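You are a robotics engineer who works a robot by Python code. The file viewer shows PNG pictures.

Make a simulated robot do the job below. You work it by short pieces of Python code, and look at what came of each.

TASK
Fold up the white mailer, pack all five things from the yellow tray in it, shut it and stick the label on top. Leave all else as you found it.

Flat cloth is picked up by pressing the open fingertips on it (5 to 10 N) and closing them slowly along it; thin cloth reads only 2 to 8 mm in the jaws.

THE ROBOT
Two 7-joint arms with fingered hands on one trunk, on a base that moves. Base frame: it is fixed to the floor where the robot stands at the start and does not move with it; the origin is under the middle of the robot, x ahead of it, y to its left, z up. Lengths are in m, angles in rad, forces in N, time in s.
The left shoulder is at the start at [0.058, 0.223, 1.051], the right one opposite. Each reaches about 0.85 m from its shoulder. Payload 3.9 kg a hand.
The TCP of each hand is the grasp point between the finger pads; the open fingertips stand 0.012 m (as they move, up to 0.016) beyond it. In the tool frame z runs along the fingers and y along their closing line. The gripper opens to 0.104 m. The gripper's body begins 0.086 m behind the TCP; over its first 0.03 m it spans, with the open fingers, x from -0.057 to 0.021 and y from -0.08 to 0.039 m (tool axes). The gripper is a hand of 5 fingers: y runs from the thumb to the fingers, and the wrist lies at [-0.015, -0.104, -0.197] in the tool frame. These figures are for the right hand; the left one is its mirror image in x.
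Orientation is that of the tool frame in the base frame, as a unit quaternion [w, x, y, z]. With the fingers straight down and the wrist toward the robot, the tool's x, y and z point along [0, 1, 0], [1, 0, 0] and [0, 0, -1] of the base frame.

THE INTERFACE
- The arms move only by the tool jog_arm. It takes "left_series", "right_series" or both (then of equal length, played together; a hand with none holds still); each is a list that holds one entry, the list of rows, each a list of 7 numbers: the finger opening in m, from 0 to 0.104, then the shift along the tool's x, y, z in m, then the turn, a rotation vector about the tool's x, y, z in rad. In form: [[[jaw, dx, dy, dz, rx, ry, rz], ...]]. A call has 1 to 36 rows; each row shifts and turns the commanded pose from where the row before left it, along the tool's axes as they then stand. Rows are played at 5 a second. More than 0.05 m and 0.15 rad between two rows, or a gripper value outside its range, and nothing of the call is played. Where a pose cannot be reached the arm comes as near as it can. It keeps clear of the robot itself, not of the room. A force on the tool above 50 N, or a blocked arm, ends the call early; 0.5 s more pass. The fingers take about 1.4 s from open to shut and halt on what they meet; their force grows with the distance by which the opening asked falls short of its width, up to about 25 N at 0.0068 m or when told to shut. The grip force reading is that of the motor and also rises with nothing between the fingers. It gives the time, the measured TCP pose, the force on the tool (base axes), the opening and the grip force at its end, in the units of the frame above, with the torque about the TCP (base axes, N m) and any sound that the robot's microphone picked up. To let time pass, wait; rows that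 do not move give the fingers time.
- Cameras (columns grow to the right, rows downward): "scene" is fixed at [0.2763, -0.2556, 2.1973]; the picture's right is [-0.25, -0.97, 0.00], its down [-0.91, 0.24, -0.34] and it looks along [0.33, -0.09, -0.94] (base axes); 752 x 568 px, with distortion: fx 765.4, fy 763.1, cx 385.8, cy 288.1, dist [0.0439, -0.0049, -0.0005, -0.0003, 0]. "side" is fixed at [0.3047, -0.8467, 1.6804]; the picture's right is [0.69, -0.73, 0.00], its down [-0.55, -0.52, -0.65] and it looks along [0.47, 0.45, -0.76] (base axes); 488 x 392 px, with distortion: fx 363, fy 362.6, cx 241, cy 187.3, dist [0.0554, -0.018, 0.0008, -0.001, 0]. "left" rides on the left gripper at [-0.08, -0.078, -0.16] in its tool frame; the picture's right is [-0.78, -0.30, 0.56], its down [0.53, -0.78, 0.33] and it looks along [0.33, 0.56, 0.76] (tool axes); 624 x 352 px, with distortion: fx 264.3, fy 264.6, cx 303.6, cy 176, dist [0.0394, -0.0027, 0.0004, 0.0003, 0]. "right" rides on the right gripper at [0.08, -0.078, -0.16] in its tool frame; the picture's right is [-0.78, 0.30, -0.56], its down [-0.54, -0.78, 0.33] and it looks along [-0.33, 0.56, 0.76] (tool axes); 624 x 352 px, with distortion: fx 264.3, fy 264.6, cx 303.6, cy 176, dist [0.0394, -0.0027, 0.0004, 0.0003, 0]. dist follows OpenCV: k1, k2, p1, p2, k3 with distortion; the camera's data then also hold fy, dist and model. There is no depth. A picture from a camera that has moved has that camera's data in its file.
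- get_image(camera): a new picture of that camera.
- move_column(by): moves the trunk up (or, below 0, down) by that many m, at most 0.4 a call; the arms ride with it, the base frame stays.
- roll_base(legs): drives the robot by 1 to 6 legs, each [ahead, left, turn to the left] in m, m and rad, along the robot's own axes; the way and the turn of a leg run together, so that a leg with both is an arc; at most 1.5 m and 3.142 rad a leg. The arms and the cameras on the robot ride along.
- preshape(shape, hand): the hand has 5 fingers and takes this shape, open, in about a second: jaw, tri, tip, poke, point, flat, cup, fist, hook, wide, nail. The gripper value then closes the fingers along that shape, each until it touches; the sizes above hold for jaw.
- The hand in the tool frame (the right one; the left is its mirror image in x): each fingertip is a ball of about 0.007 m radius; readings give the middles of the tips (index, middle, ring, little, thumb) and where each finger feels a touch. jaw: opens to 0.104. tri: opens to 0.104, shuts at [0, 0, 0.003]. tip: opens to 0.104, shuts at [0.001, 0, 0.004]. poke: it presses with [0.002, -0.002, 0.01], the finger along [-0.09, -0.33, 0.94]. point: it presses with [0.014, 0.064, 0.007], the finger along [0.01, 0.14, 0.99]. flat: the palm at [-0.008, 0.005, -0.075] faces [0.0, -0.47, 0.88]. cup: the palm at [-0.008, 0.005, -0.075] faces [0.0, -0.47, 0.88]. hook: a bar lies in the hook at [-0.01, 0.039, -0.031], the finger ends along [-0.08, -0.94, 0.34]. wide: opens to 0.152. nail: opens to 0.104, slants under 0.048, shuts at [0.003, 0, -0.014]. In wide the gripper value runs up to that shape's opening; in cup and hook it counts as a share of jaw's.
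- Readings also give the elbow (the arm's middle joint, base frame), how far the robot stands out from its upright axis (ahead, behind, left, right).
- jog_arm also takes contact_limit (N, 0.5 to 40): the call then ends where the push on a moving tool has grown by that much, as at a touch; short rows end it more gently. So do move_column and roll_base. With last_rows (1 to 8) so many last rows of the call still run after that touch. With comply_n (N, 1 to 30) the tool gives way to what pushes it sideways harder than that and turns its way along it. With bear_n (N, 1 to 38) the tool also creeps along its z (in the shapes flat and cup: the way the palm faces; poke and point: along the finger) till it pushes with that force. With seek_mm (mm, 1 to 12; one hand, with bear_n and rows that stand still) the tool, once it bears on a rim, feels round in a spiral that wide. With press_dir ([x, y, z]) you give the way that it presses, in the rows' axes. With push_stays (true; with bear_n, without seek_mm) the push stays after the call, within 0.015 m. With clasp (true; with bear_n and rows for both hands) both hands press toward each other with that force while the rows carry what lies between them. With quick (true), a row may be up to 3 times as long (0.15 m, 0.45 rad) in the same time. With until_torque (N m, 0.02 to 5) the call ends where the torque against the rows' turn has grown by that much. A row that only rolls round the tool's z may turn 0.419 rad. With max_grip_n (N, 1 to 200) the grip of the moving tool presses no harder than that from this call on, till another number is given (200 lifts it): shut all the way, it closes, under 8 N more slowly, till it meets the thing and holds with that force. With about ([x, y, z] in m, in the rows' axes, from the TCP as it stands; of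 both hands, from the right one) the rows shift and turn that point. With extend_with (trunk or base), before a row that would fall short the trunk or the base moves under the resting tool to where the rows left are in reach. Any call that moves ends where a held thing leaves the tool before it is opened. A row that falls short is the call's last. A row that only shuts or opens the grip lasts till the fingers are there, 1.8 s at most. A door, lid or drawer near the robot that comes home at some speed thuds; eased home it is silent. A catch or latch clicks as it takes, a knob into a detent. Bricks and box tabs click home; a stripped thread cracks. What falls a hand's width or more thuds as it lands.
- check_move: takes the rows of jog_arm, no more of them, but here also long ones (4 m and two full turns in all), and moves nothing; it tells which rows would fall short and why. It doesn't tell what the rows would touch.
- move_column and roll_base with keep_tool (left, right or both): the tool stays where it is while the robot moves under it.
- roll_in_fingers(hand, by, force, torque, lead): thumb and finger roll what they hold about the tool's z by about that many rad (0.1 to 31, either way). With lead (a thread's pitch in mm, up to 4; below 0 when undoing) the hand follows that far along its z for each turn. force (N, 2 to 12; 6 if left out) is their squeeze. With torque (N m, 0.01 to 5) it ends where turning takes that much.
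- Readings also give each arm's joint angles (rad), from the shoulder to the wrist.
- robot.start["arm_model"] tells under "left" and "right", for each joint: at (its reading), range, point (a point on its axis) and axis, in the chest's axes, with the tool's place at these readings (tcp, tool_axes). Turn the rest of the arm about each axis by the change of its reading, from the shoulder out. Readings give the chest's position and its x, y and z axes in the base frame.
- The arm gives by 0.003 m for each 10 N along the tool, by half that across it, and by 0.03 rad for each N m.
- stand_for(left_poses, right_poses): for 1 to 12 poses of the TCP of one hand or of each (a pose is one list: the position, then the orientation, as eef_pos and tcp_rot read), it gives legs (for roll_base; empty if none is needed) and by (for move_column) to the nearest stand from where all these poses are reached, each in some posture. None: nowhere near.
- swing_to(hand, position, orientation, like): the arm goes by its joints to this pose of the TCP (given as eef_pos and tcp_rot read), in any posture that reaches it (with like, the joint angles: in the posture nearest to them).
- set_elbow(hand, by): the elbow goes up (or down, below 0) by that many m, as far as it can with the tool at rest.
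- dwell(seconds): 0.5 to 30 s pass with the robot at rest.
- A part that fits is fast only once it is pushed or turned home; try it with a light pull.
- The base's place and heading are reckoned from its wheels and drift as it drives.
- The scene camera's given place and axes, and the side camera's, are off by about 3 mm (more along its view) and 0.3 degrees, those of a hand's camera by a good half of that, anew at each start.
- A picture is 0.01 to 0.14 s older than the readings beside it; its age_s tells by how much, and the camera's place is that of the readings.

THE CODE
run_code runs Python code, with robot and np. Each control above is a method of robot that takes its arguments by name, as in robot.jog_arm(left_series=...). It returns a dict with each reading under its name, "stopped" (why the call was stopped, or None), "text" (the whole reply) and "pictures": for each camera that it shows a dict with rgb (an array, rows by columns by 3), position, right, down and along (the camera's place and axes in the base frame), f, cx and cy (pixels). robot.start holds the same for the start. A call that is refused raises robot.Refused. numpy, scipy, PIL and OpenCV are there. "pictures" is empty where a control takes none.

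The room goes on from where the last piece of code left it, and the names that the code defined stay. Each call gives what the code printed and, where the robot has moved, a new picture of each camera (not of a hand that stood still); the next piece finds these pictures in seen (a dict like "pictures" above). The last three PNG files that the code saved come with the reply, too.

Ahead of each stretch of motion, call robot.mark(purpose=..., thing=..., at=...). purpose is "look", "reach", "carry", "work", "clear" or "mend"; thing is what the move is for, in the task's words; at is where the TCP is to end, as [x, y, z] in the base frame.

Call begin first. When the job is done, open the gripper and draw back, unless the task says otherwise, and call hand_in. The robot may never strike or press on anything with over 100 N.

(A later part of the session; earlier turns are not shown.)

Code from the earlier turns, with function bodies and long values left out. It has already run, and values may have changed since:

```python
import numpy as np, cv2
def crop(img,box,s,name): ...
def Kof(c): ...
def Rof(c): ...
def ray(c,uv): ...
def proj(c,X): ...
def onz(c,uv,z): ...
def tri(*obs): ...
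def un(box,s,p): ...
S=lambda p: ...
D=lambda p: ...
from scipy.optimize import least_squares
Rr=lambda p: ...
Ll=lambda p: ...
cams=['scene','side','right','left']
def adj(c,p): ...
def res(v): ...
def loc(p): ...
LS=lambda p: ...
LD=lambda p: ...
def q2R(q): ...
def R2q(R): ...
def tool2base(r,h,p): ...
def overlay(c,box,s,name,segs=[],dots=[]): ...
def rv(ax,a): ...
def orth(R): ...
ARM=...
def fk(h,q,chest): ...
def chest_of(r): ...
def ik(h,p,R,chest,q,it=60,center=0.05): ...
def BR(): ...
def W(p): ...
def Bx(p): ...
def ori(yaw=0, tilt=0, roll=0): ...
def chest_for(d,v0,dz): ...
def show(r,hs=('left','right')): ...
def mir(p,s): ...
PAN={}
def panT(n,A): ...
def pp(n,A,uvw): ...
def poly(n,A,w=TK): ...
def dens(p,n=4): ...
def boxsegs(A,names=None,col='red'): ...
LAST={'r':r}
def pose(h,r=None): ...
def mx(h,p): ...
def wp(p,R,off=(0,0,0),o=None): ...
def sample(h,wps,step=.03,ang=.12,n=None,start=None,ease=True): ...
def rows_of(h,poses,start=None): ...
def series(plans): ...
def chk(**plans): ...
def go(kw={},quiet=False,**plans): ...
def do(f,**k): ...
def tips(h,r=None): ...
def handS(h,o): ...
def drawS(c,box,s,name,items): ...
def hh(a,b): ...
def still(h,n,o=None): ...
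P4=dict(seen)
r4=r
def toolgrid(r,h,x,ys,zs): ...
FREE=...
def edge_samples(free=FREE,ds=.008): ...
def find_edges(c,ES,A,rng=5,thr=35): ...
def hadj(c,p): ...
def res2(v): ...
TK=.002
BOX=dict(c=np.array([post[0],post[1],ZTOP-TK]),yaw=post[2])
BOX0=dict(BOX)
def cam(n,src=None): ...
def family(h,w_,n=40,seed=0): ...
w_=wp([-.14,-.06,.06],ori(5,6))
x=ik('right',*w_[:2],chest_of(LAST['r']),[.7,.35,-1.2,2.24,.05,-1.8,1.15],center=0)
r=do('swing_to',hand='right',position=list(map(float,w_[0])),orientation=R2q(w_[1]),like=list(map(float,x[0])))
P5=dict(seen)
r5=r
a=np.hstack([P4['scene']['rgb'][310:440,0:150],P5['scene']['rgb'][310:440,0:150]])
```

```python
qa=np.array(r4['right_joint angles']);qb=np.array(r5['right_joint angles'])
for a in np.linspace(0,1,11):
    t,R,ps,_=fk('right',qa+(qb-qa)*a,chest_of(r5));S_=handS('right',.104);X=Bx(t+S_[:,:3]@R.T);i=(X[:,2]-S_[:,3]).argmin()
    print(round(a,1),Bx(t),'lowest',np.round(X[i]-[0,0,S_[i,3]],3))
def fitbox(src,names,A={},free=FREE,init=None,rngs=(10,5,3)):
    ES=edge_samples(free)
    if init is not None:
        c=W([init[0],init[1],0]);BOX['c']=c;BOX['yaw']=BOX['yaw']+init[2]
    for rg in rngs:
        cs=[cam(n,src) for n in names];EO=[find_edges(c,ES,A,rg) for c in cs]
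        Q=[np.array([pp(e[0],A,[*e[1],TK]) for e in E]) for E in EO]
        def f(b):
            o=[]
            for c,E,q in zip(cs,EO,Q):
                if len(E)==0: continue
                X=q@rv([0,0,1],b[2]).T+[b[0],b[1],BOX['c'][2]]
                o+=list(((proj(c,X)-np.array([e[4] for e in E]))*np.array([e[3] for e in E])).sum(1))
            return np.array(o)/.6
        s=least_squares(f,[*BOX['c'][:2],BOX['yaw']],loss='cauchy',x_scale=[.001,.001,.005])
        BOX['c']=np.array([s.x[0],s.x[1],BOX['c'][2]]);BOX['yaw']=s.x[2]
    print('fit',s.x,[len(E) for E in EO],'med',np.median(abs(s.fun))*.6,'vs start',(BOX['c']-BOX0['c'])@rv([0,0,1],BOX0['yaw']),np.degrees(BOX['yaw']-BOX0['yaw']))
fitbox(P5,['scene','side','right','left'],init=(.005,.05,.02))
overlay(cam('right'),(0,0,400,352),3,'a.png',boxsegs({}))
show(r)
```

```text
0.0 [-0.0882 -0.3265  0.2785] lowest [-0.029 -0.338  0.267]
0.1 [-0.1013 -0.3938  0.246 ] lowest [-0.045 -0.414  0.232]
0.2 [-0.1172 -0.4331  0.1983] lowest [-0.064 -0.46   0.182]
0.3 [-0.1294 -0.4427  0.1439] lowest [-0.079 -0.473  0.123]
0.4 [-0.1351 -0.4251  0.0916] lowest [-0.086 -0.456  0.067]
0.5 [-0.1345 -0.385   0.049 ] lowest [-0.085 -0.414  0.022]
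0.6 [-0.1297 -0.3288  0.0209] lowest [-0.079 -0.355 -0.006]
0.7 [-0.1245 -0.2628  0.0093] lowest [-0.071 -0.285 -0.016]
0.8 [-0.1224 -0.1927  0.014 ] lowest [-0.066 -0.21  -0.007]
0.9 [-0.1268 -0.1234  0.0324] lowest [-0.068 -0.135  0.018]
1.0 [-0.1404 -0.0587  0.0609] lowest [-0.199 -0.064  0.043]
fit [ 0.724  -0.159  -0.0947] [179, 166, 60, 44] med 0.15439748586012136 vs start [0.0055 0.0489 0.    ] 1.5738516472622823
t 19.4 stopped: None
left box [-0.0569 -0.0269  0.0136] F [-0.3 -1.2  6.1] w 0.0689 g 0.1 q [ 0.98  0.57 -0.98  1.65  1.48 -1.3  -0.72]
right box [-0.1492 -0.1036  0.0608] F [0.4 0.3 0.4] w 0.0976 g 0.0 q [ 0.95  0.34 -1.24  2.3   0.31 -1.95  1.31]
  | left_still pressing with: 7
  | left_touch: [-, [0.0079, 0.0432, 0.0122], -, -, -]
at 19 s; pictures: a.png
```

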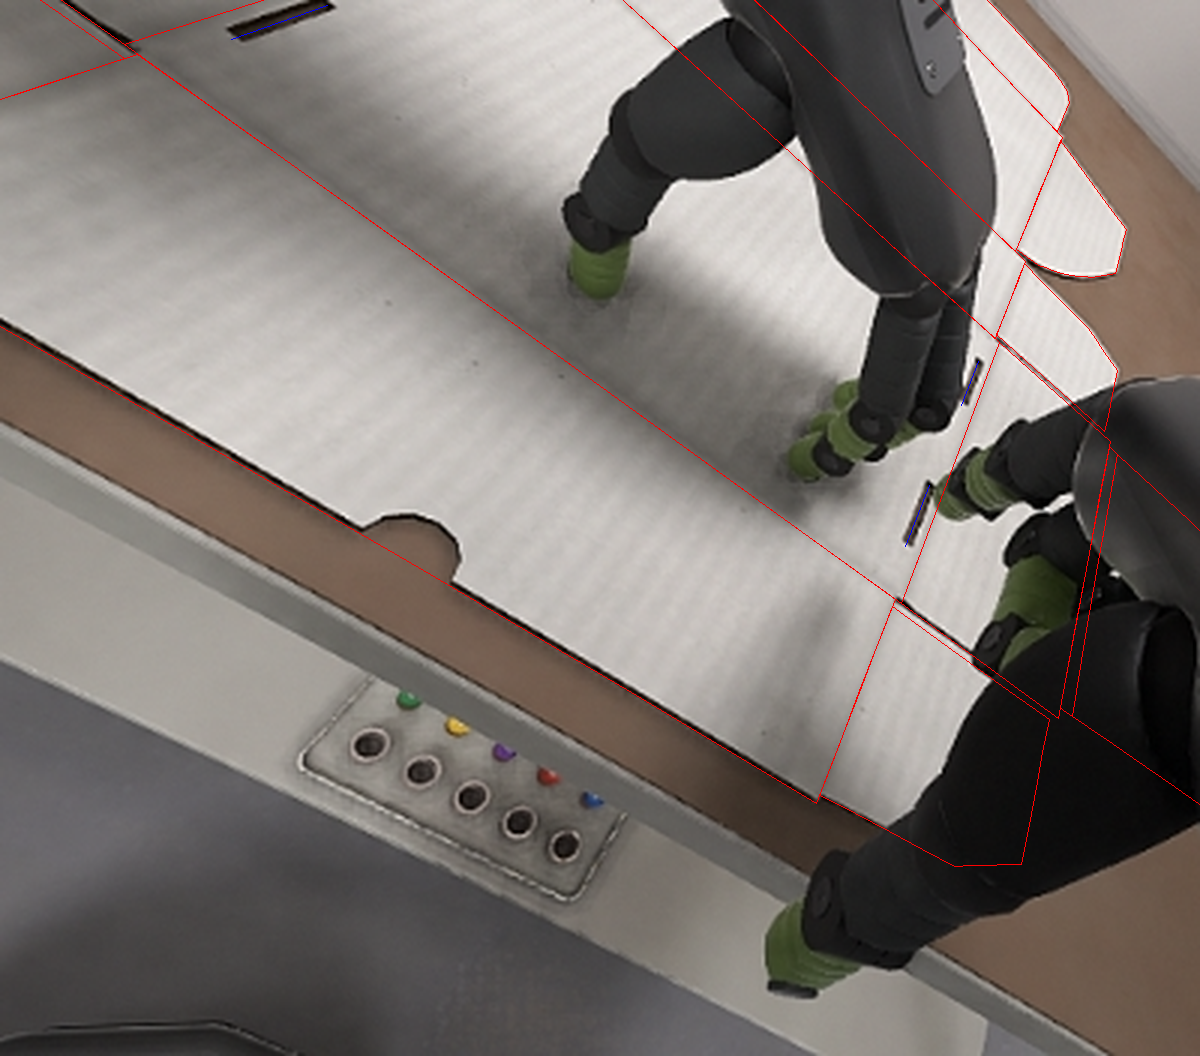

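```python
JAW={'left':.07,'right':.104}
p,R=pose('left')
pl=sample('left',[(p+[0,0,.012],R,.08),wp([-.01,.04,.028],ori(-90),o=.104),wp([-.005,.05,.018],ori(-90),o=.104)],step=.02,n=9)
pr=sample('right',[wp([-.142,-.085,.028],ori(2,6),o=.04)],n=9)
print(np.round([hh(a,b) for a,b in zip(pl,pr)],3))
robot.mark(purpose='mend',thing='white mailer',at=list(map(float,pl[-1][0])))
r=go(left=pl,right=pr)
r=do('jog_arm',left_series=[still('left',4)],bear_n=8,push_stays=True);show(r);print(tips('left'));print(r['right_fingertips'],tips('right'))
```

```text
[0.012 0.015 0.022 0.037 0.054 0.071 0.084 0.092 0.096]
left miss mm [ 1.1  0.5 -3.4] deg 0.3
right miss mm [ 0.6 -1.6  0.3] deg 0.2
t 22.5 stopped: None
left box [-0.0039  0.0505  0.0146] F [-0.3  0.6  0.5] w 0.1016 g 0.1 q [ 1.01  0.64 -0.91  1.44  1.58 -1.37 -0.94]
right box [-0.1414 -0.0866  0.0283] F [ 0.3 -0.4  0.2] w 0.0408 g 0.1 q [ 0.91  0.3  -1.31  2.22  0.23 -1.89  1.35]
  | left_touch: [-, [0.0094, 0.0621, 0.0127], -, -, -]
  | left joints allow a turn about the tool's z of: [2.094, -2.269]
  | right joints allow a turn about the tool's z of: [0.175, -4.538]
t 23.5 stopped: None
left box [-0.0056  0.0492  0.0129] F [-0.4  2.   8.1] w 0.0984 g 0.0 q [ 1.    0.64 -0.91  1.44  1.58 -1.36 -0.95]
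right box [-0.1414 -0.0865  0.0282] F [-0.  -0.6 -0.6] w 0.0409 g 0.1 q [ 0.91  0.31 -1.31  2.21  0.23 -1.89  1.35]
  | left_mean force: [0.18, 1.45, 5.76]
  | left_still pressing with: 8
  | left_touch: [-, [0.0083, 0.0608, 0.0107], -, -, -]
  | right_mean force: [0.47, -0.05, -0.22]
  | left joints allow a turn about the tool's z of: [2.094, -2.269]
[[-0.012  -0.0089  0.0104]
 [ 0.0049 -0.0087  0.01  ]
 [ 0.0216 -0.0083  0.0138]
 [ 0.0373 -0.0076  0.0325]
 [-0.0056  0.1093  0.0106]]
[[0.001, 0.027, -0.0139], [-0.0092, -0.0041, -0.0475], [-0.0248, -0.0073, -0.0549], [-0.0358, -0.0083, -0.0614], [0.0014, -0.0272, -0.0153]] [[-0.116  -0.0848  0.0448]
 [-0.1501 -0.0962  0.075 ]
 [-0.1536 -0.1119  0.082 ]
 [-0.1549 -0.123   0.0883]
 [-0.1701 -0.0861  0.0406]]
at 24 s; pictures: scene, right, left, side
```

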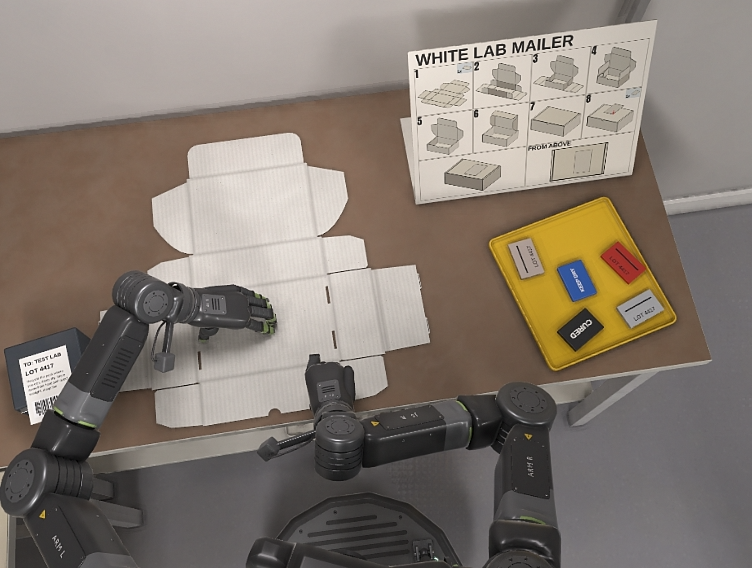

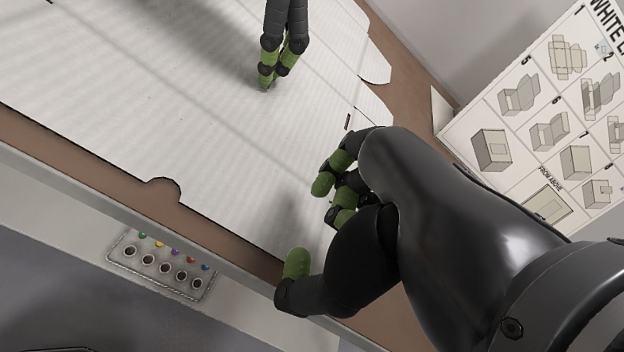

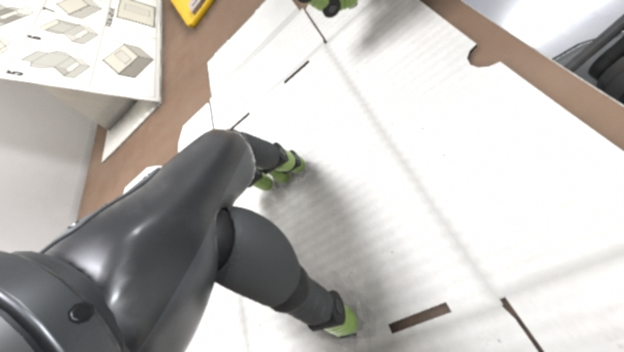

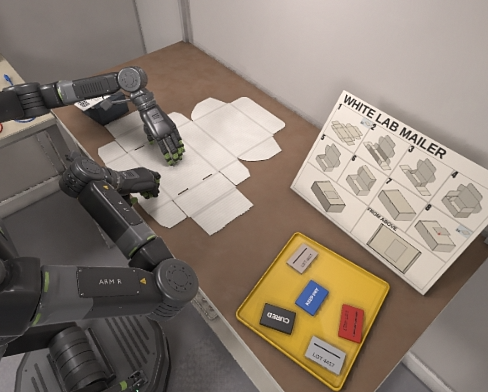

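```python
P6=dict(seen);r6=r
fitbox(P6,['scene','side','right','left'],rngs=(4,3))
overlay(cam('right'),(240,150,370,330),7,'a.png',toolgrid(r,'right',0.001,[-.06,-.05,-.04,-.03,-.02,-.01,0,.01,.02,.03,.04],[-.04,-.03,-.02,-.01,0])+boxsegs({},['front']),list(tool2base(r,'right',r['right_fingertips'])))
crop(P6['right']['rgb'],(240,150,370,330),7,'b.png')
crop(P6['side']['rgb'],(100,150,190,240),10,'c.png')
```

```text
fit [ 0.7238 -0.1595 -0.0929] [173, 162, 55, 56] med 0.18351280655201616 vs start [0.0053 0.0484 0.    ] 1.6786721355700833
at 24 s; pictures: a.png, b.png, c.png
```

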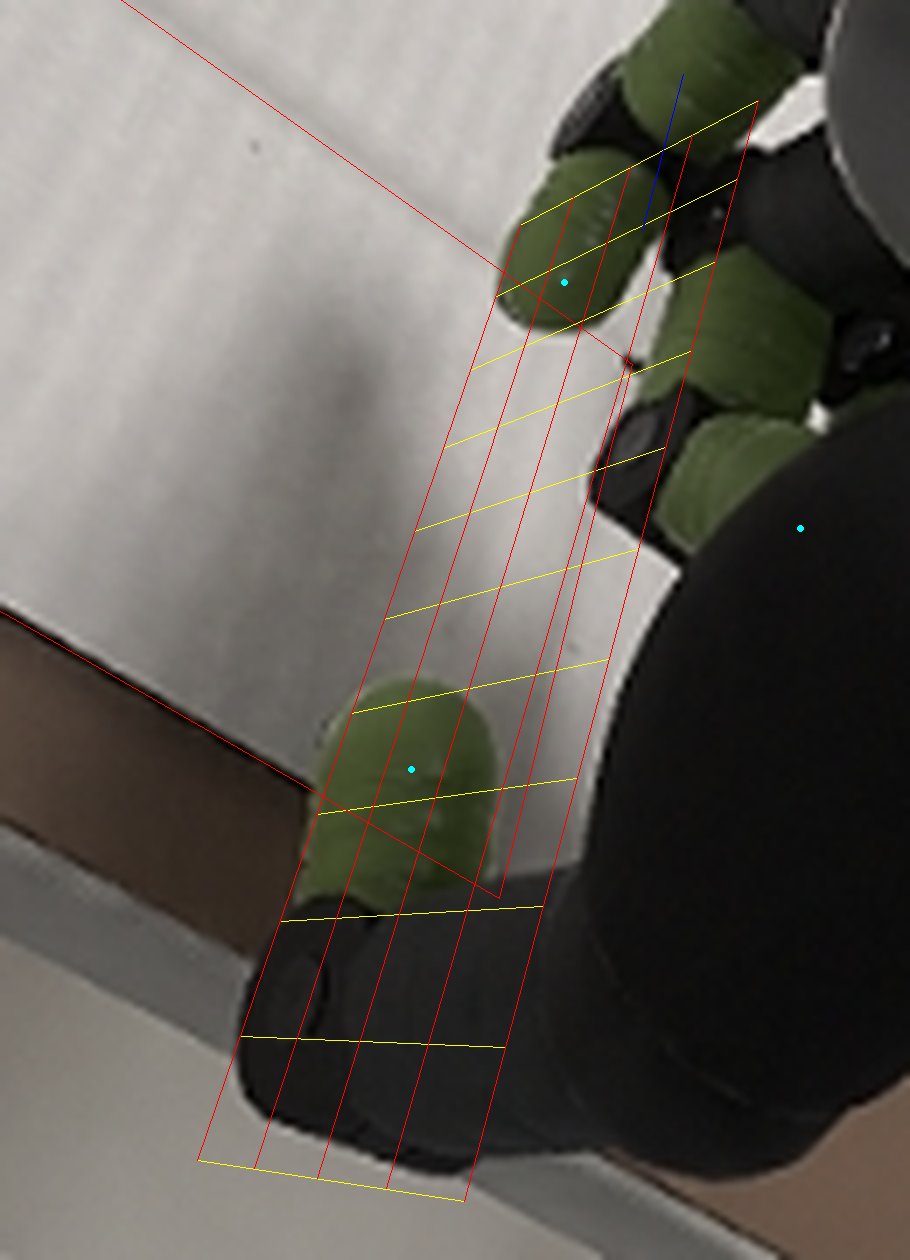

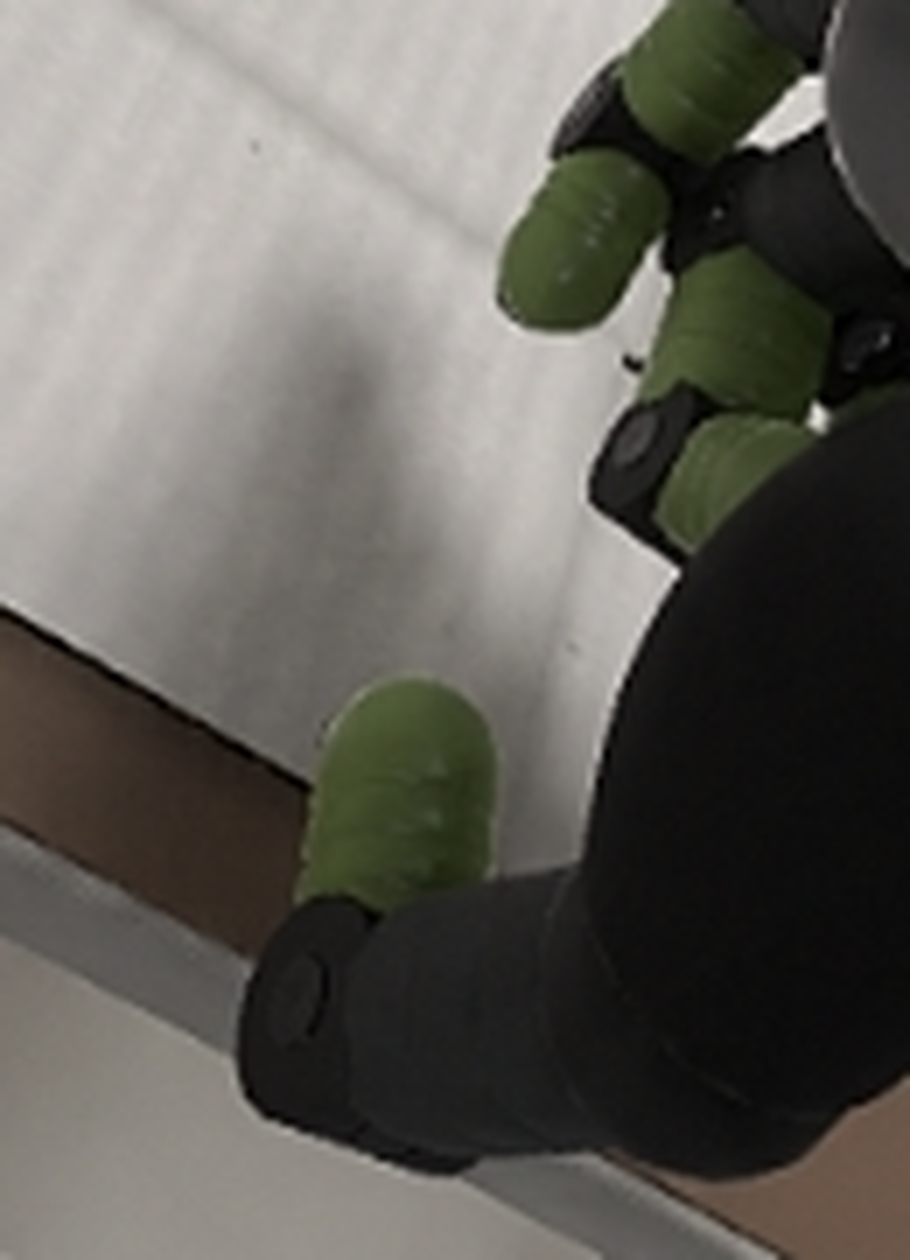

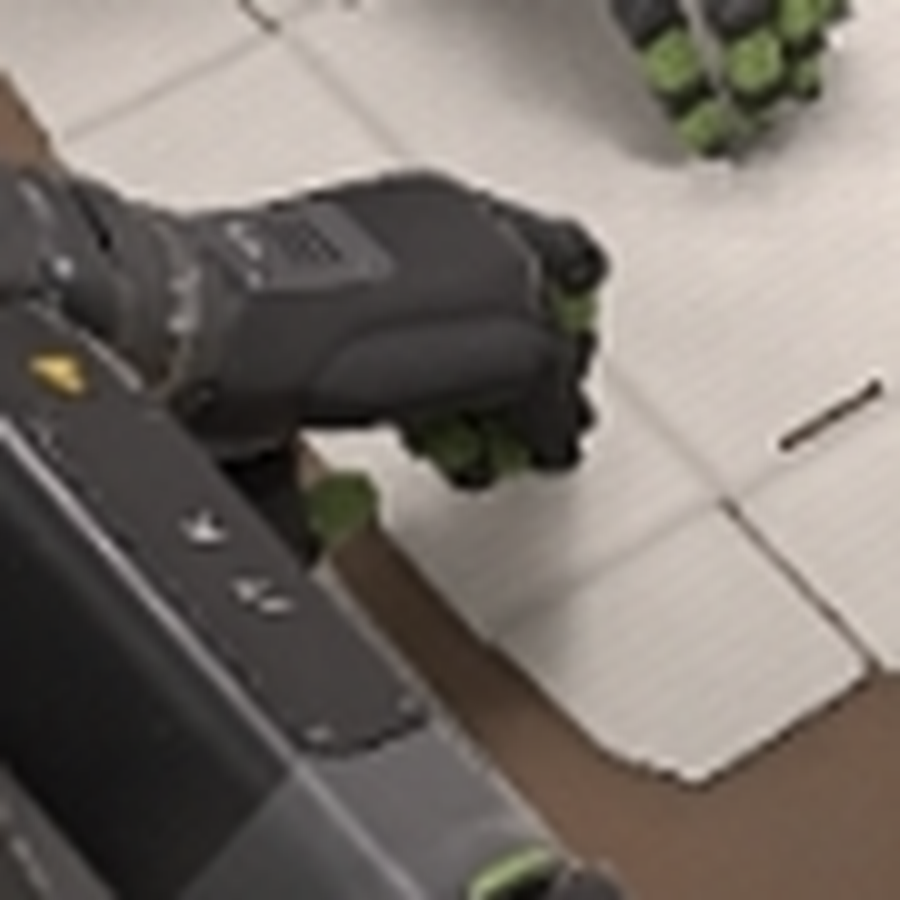

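```python
def line(h,d,n,o=None,start=None):
    p,R=start or pose(h);o=JAW[h] if o is None else o;d=BR()@np.array(d,float)
    return [(p+d*(i+1)/n,R,o) for i in range(n)]
p,R=pose('right')
robot.mark(purpose='reach',thing='front wall of the white mailer',at=list(map(float,p+[0,0,-.032])))
pl=line('right',[0,0,-.024],3); pl+=line('right',[0,0,-.014],7,start=pl[-1][:2])
r=go(dict(contact_limit=2),right=pl);print(r['right_fingertips'],tips('right'))
```

```text
right miss mm [0.5 1.4 5.1] deg 0.2
t 26.4 stopped: stopped in row 10 (right hand): the force on the tool changed by as much as was asked; the commanded pose now lies on the row's line, as far along as the tool got
left box [-0.0049  0.0513  0.013 ] F [-0.4  2.7  7.6] w 0.1038 g 0.0 q [ 1.    0.64 -0.91  1.44  1.58 -1.36 -0.95]
right box [-0.1409 -0.0843 -0.0047] F [0.4 0.2 1. ] w 0.0407 g 0.1 q [ 0.86  0.33 -1.36  2.17  0.16 -1.81  1.36]
  | left_still pressing with: 8
  | left_touch: [-, [0.0088, 0.063, 0.0116], -, -, -]
  | right_touch: [-, -, -, -, [-0.0032, -0.0303, -0.0063]]
  | right joints allow a turn about the tool's z of: [0.175, -4.538]
  | stopped in row 10 (right hand): the force on the tool changed by as much as was asked; the commanded pose now lies on the row's line, as far along as the tool got
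[[0.001, 0.027, -0.0139], [-0.0092, -0.0041, -0.0475], [-0.0248, -0.0073, -0.0549], [-0.0358, -0.0083, -0.0614], [0.0012, -0.0276, -0.015]] [[-0.1155 -0.0826  0.0119]
 [-0.1495 -0.0939  0.0421]
 [-0.1529 -0.1097  0.0491]
 [-0.1543 -0.1207  0.0554]
 [-0.1699 -0.084   0.0074]]
at 26 s; pictures: scene, right, left, side
```

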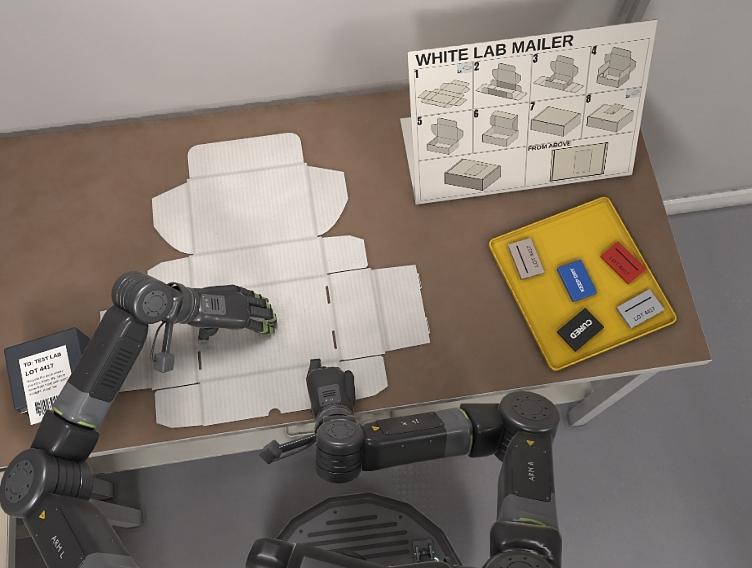

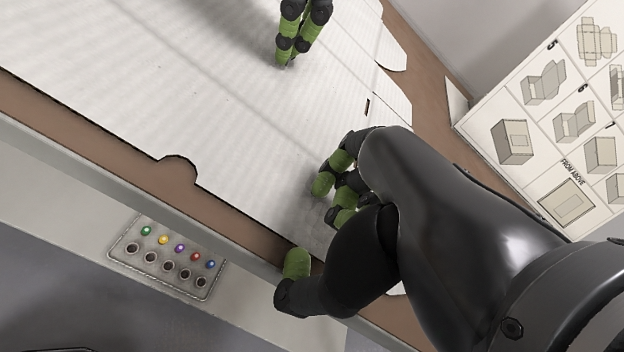

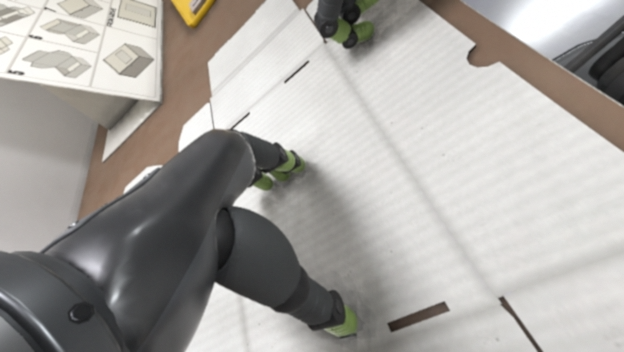

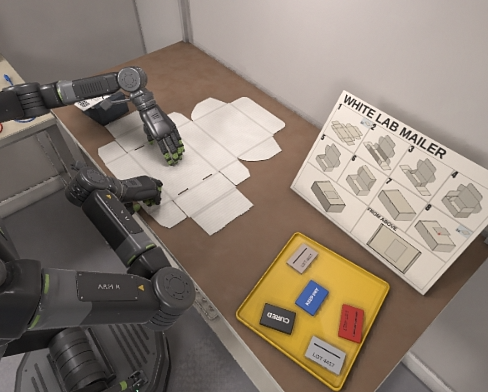

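```python
def touch(h,r=None):
    r=r or LAST['r'];t=r.get(h+'_touch')
    if not t: return None
    return [(i,np.round(Bx(tool2base(r,h,x))[0],4)) for i,x in enumerate(t) if x is not None and not isinstance(x,str)]
print(touch('right'),touch('left'))
p,R=pose('right')
robot.mark(purpose='work',thing='front wall of the white mailer',at=list(map(float,W([-.128,-.084,-.005]))))
pl=line('right',[.001,0,-.0005],1); pl+=line('right',[.012,0,0],6,start=pl[-1][:2])
r=go(dict(contact_limit=3.5),right=pl);print(r['right_fingertips'],tips('right')[[0,4]],touch('right'))
crop(r['pictures']['right']['rgb'] if r['pictures'] else robot.get_image(camera='right')['pictures']['right']['rgb'],(200,150,370,330),6,'a.png')
```

```text
[(4, array([-0.1715, -0.0885, -0.0015]))] [(1, array([ 0.0037, -0.0119,  0.002 ]))]
right miss mm [-7.8 -0.  -0.9] deg 0.0
t 28.1 stopped: stopped in row 6 (right hand): the force on the tool changed by as much as was asked; the commanded pose now lies on the row's line, as far along as the tool got
left box [-0.0041  0.0492  0.0117] F [-0.1  0.8  7.4] w 0.1035 g 0.1 q [ 1.    0.63 -0.91  1.43  1.58 -1.36 -0.95]
right box [-0.1356 -0.0843 -0.0061] F [-0.2 -0.7  0.4] w 0.0418 g 0.0 q [ 0.86  0.33 -1.35  2.15  0.17 -1.8   1.36]
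  | left_still pressing with: 8
  | left_touch: [-, [0.0086, 0.0635, 0.0101], -, -, -]
  | right_touch: [-, -, -, -, [-0.0019, -0.0308, -0.0078]]
  | right joints allow a turn about the tool's z of: [0.349, -4.538]
  | stopped in row 6 (right hand): the force on the tool changed by as much as was asked; the commanded pose now lies on the row's line, as far along as the tool got
[[0.001, 0.027, -0.0139], [-0.0092, -0.0041, -0.0475], [-0.0248, -0.0073, -0.0549], [-0.0358, -0.0083, -0.0614], [0.0017, -0.0269, -0.0156]] [[-0.1102 -0.0826  0.0105]
 [-0.164  -0.0835  0.0067]] [(4, array([-0.167 , -0.0872, -0.0015]))]
at 28 s; pictures: scene, right, side, a.png
```

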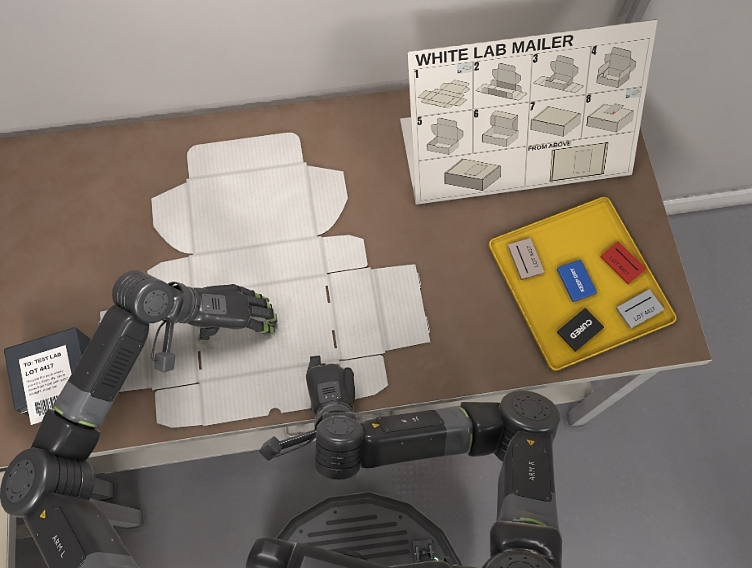

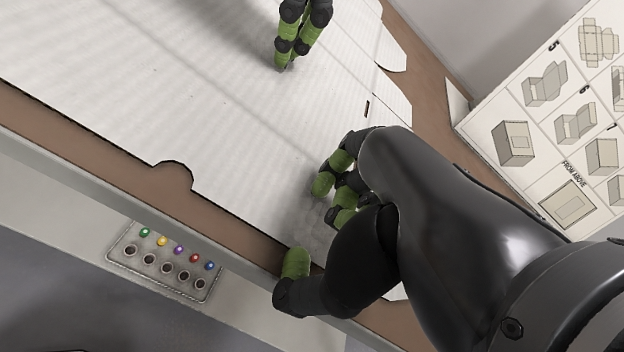

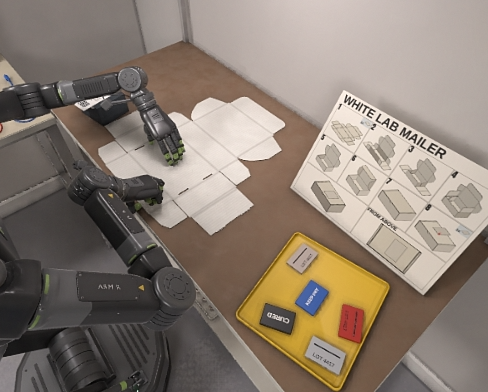

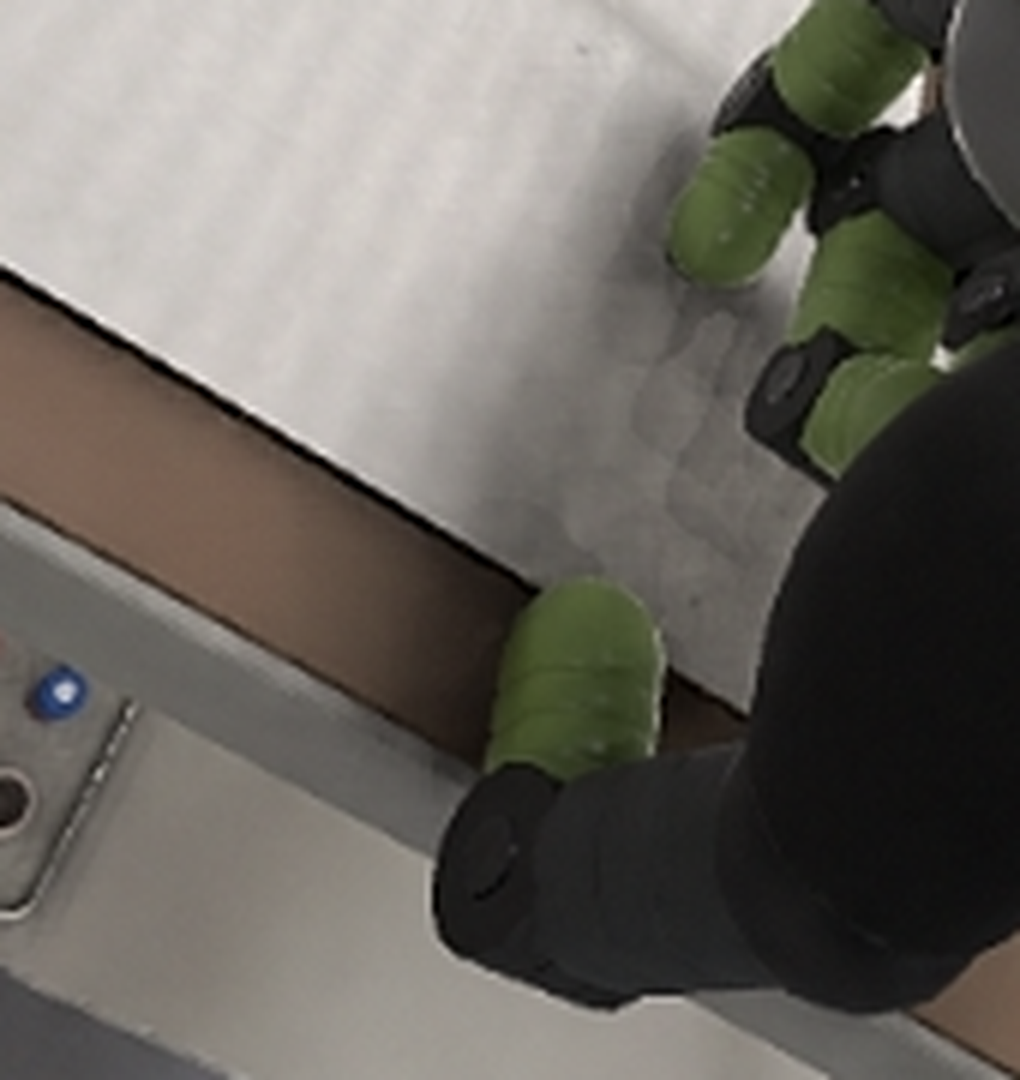

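```python
pl=line('right',[.0045,0,-.0007],3);pl+=[pl[-1]]*2
r=go(right=pl);print(r['right_fingertips'],tips('right')[[0,4]],touch('right'),r['right_wrist_torque'])
def pic(n): return robot.get_image(camera=n)['pictures'][n]
def snap(): return {n:pic(n) for n in cams}
PP=snap()
overlay(cam('right',PP),(140,140,370,330),5,'a.png',boxsegs({},['front']))
```

```text
right miss mm [-2.4 -0.2  2.2] deg 0.5
t 29.5 stopped: None
left box [-0.0055  0.0493  0.0128] F [1.6 0.9 8.8] w 0.1039 g 0.0 q [ 1.    0.64 -0.91  1.43  1.58 -1.36 -0.95]
right box [-0.1335 -0.0845 -0.0046] F [-6.  -1.2  4.1] w 0.0412 g 0.1 q [ 0.87  0.33 -1.34  2.14  0.18 -1.78  1.34]
  | left_mean force: [1.18, 0.85, 7.06]
  | left_still pressing with: 8
  | left_touch: [-, [0.0087, 0.0616, 0.011], -, -, -]
  | right_mean force: [-5.97, -0.71, 5.48]
  | right_touch: [-, -, -, -, [-0.0013, -0.0277, -0.0064]]
  | right joints allow a turn about the tool's z of: [0.349, -4.538]
[[0.001, 0.027, -0.0139], [-0.0092, -0.0041, -0.0475], [-0.0248, -0.0073, -0.0549], [-0.0358, -0.0083, -0.0614], [0.0028, -0.0289, -0.0152]] [[-0.108  -0.0826  0.0118]
 [-0.1638 -0.0829  0.0078]] [(4, array([-0.1616, -0.0869, -0.0009]))] [0.01, 0.11, 0.0]
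at 30 s; pictures: scene, right, side, a.png
```

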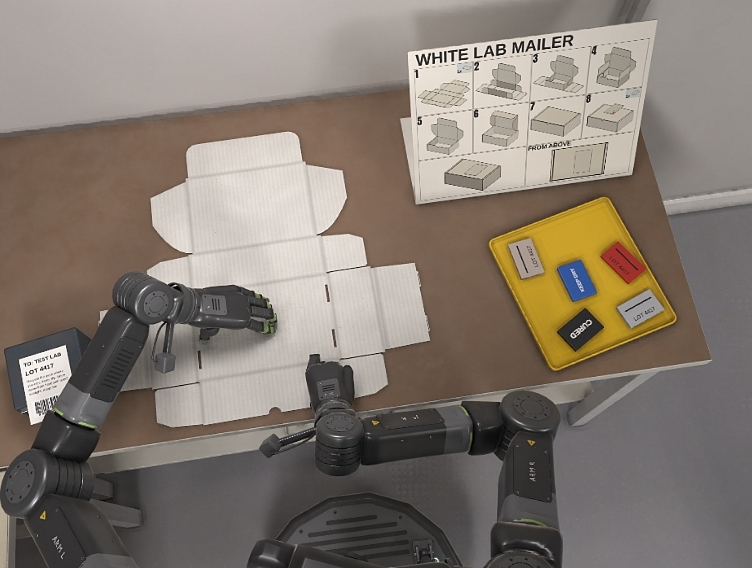

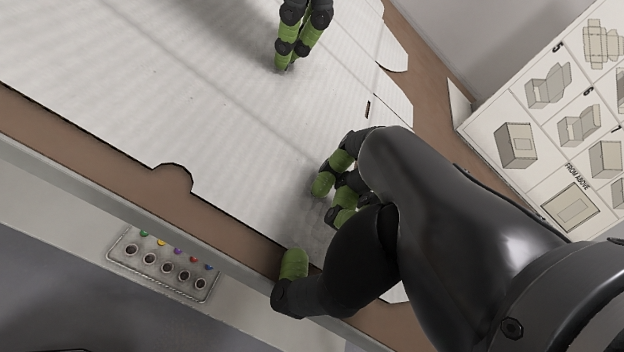

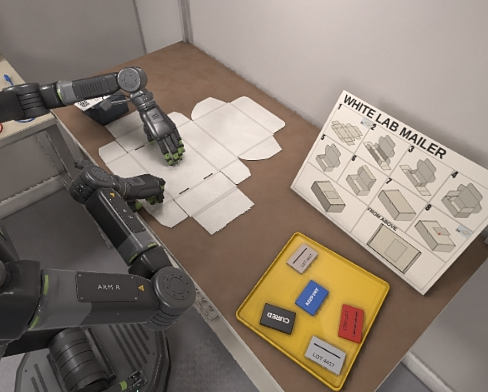

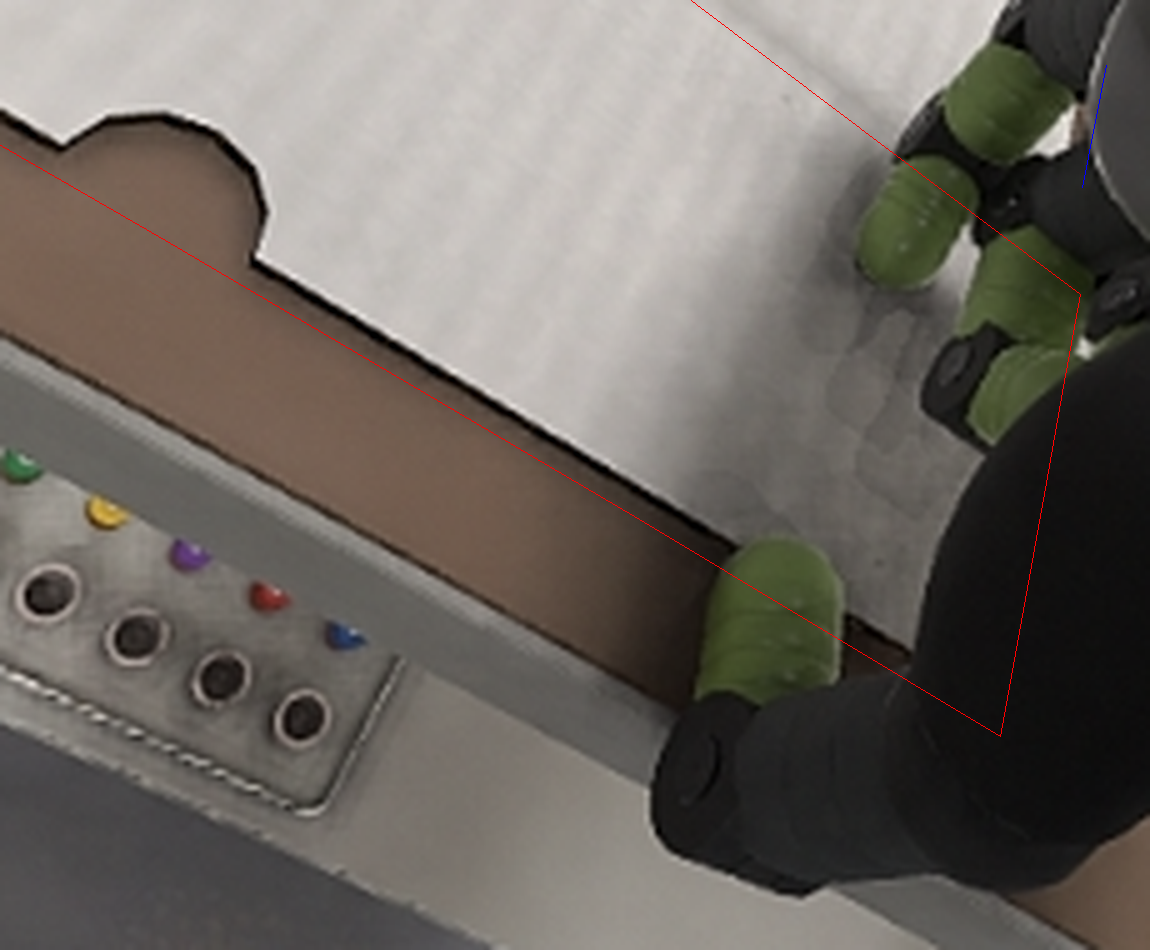

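```python
P7=PP;r7=r
# rows start from the commanded pose, so the preload stays
def rel(h,ds,o=None):
    p,R=pose(h);o=JAW[h] if o is None else o
    return [(p+BR()@np.array(d,float),R,o) for d in ds]
pl=rel('right',[[0,0,.002],[0,0,.005],[.0003,0,.009],[.0008,0,.014],[.0015,0,.018],[.0015,0,.018],[.0015,0,.018]])
r=go(right=pl);print(r['right_fingertips'][4],tips('right')[[0,4]],touch('right'))
PP=snap()
overlay(cam('right',PP),(100,100,370,330),5,'a.png',boxsegs({},['front']))
```

```text
right miss mm [ 1.9 -0.7 -3.3] deg 0.5
t 31.4 stopped: None
left box [-0.0045  0.0486  0.0131] F [-0.   1.2  8.6] w 0.1039 g 0.0 q [ 1.    0.63 -0.9   1.43  1.58 -1.36 -0.95]
right box [-0.1301 -0.0852  0.0101] F [-0.9  0.2 -0.1] w 0.0407 g 0.1 q [ 0.88  0.32 -1.31  2.16  0.2  -1.82  1.33]
  | left_mean force: [1.02, -0.06, 8.68]
  | left_still pressing with: 8
  | left_touch: [-, [0.0088, 0.0625, 0.0119], -, -, -]
  | right_mean force: [0.08, 0.19, -0.04]
  | right joints allow a turn about the tool's z of: [0.175, -4.538]
[0.0018, -0.0271, -0.0152] [[-0.1047 -0.0835  0.0267]
 [-0.1587 -0.0843  0.0225]] None
at 31 s; pictures: scene, right, side, a.png
```

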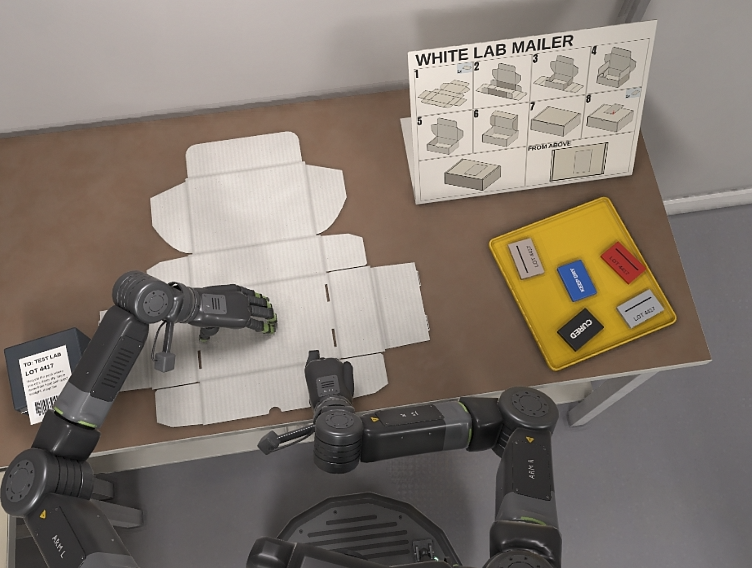

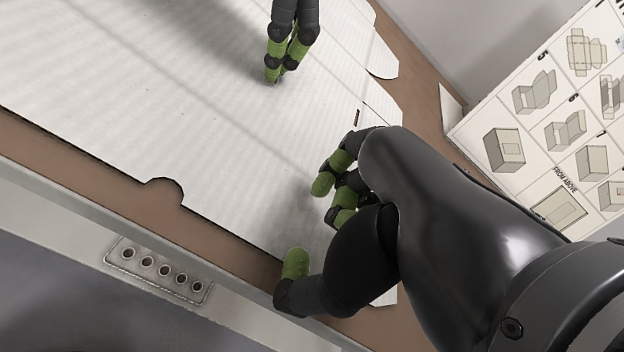

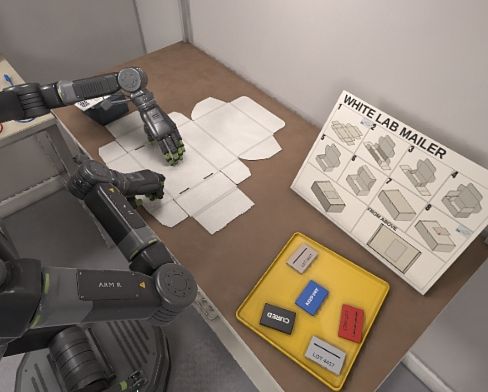

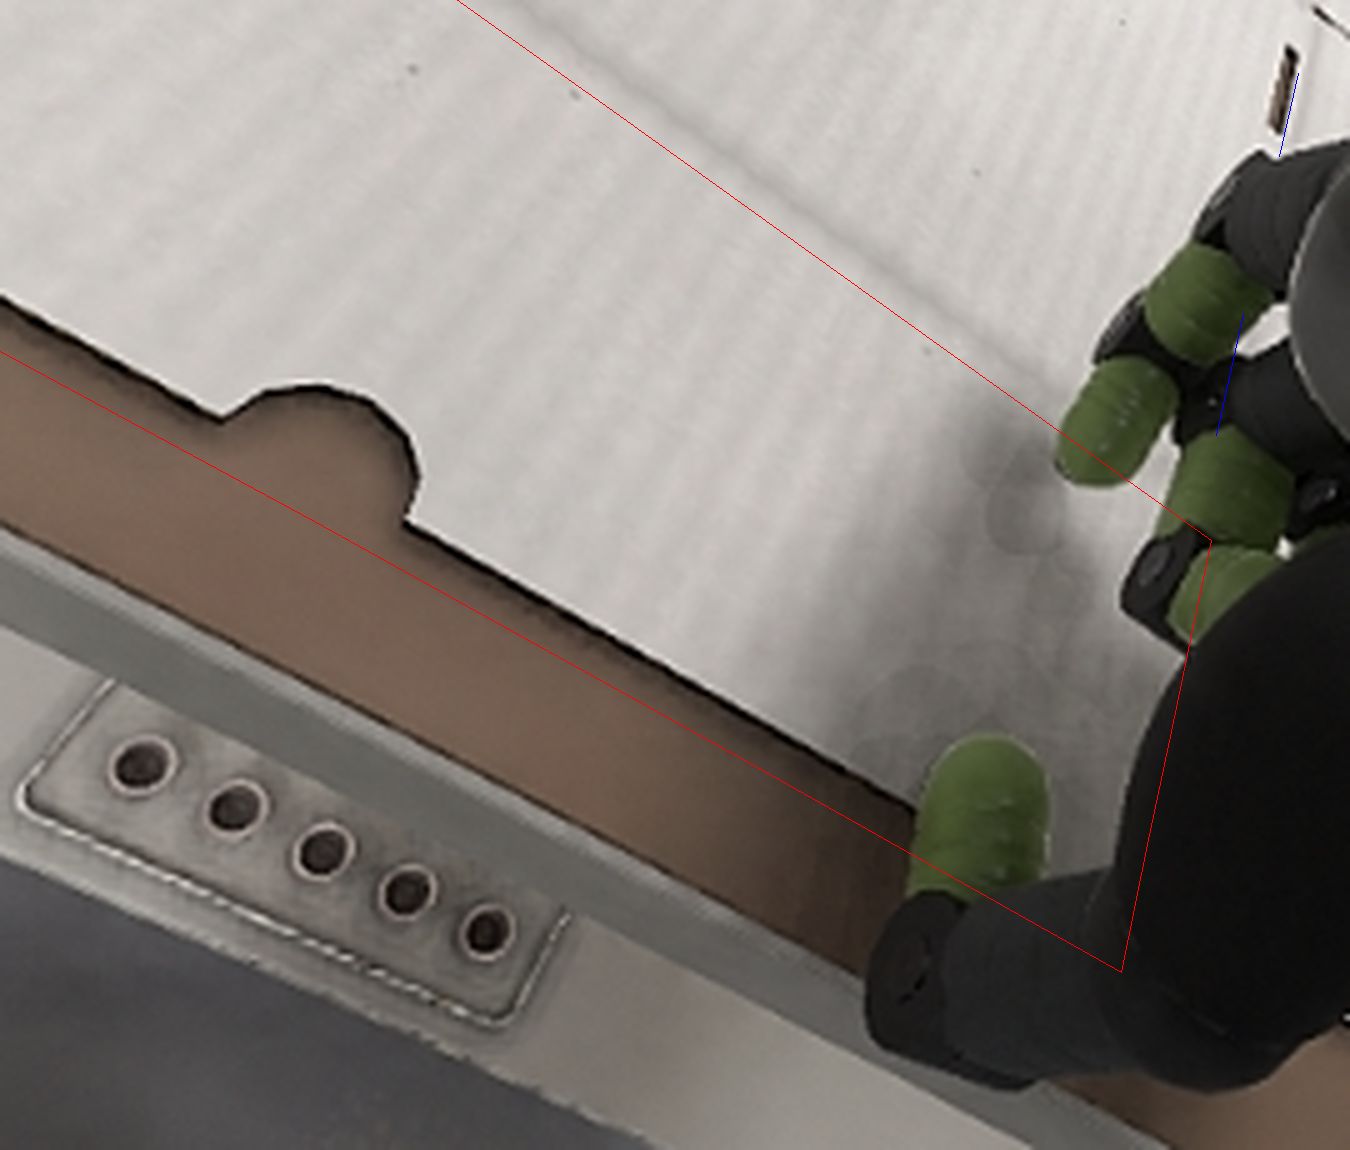

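```python
P8=PP;r8=r
ANG={}
def fitall(src,names,keys,free=FREE,rngs=(8,4,3),movebox=True):
    ES=edge_samples(free,ds=.005);cs=[cam(n,src) for n in names]
    for rg in rngs:
        EO=[find_edges(c,ES,ANG,rg) for c in cs];b0=np.array([*BOX['c'][:2],BOX['yaw']]);a0=np.array([ANG.get(k,0) for k in keys],float)
        def f(b):
            A=dict(ANG);A.update(zip(keys,b[3:]));T={n:panT(n,A) for n in PAN};o=[]
            for c,E in zip(cs,EO):
                if len(E)==0: continue
                q=np.array([T[e[0]][0]@[*e[1],TK]+T[e[0]][1] for e in E])
                X=q@rv([0,0,1],b[2]).T+[b[0],b[1],BOX['c'][2]]
                o+=list(((proj(c,X)-np.array([e[4] for e in E]))*np.array([e[3] for e in E])).sum(1)/.6)
            return np.r_[o,(b[:3]-b0)/(np.array([.01,.01,.05]) if movebox else 1e-5),(b[3:]-a0)/15]
        s=least_squares(f,np.r_[b0,a0],loss='cauchy',x_scale=[.001,.001,.005]+[1]*len(keys))
        BOX['c']=np.array([s.x[0],s.x[1],BOX['c'][2]]);BOX['yaw']=s.x[2];ANG.update(zip(keys,s.x[3:]))
    print('fit',s.x[:3],{k:round(ANG[k],1) for k in keys},[len(E) for E in EO],'med %.2f'%(np.median(abs(s.fun))*.6),'vs start',(BOX['c']-BOX0['c'])@rv([0,0,1],BOX0['yaw']),'%.1f'%np.degrees(BOX['yaw']-BOX0['yaw']))
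fitall(P8,['scene','side','right','left'],['front','earFL','earFR'])
overlay(cam('right',P8),(0,0,420,352),3,'a.png',boxsegs(ANG))
a=np.hstack([P6['side']['rgb'][160:245,95:200],P8['side']['rgb'][160:245,95:200]]);crop(a,(0,0,210,85),7,'b.png')
print(tips('right')[4])
```

```text
fit [ 0.7266 -0.1591 -0.0854] {'front': np.float64(-0.1), 'earFL': np.float64(0.7), 'earFR': np.float64(-0.4)} [270, 245, 72, 81] med 0.15 vs start [0.008  0.0492 0.    ] 2.1
[-0.1621 -0.0838  0.0225]
at 31 s; pictures: a.png, b.png
```

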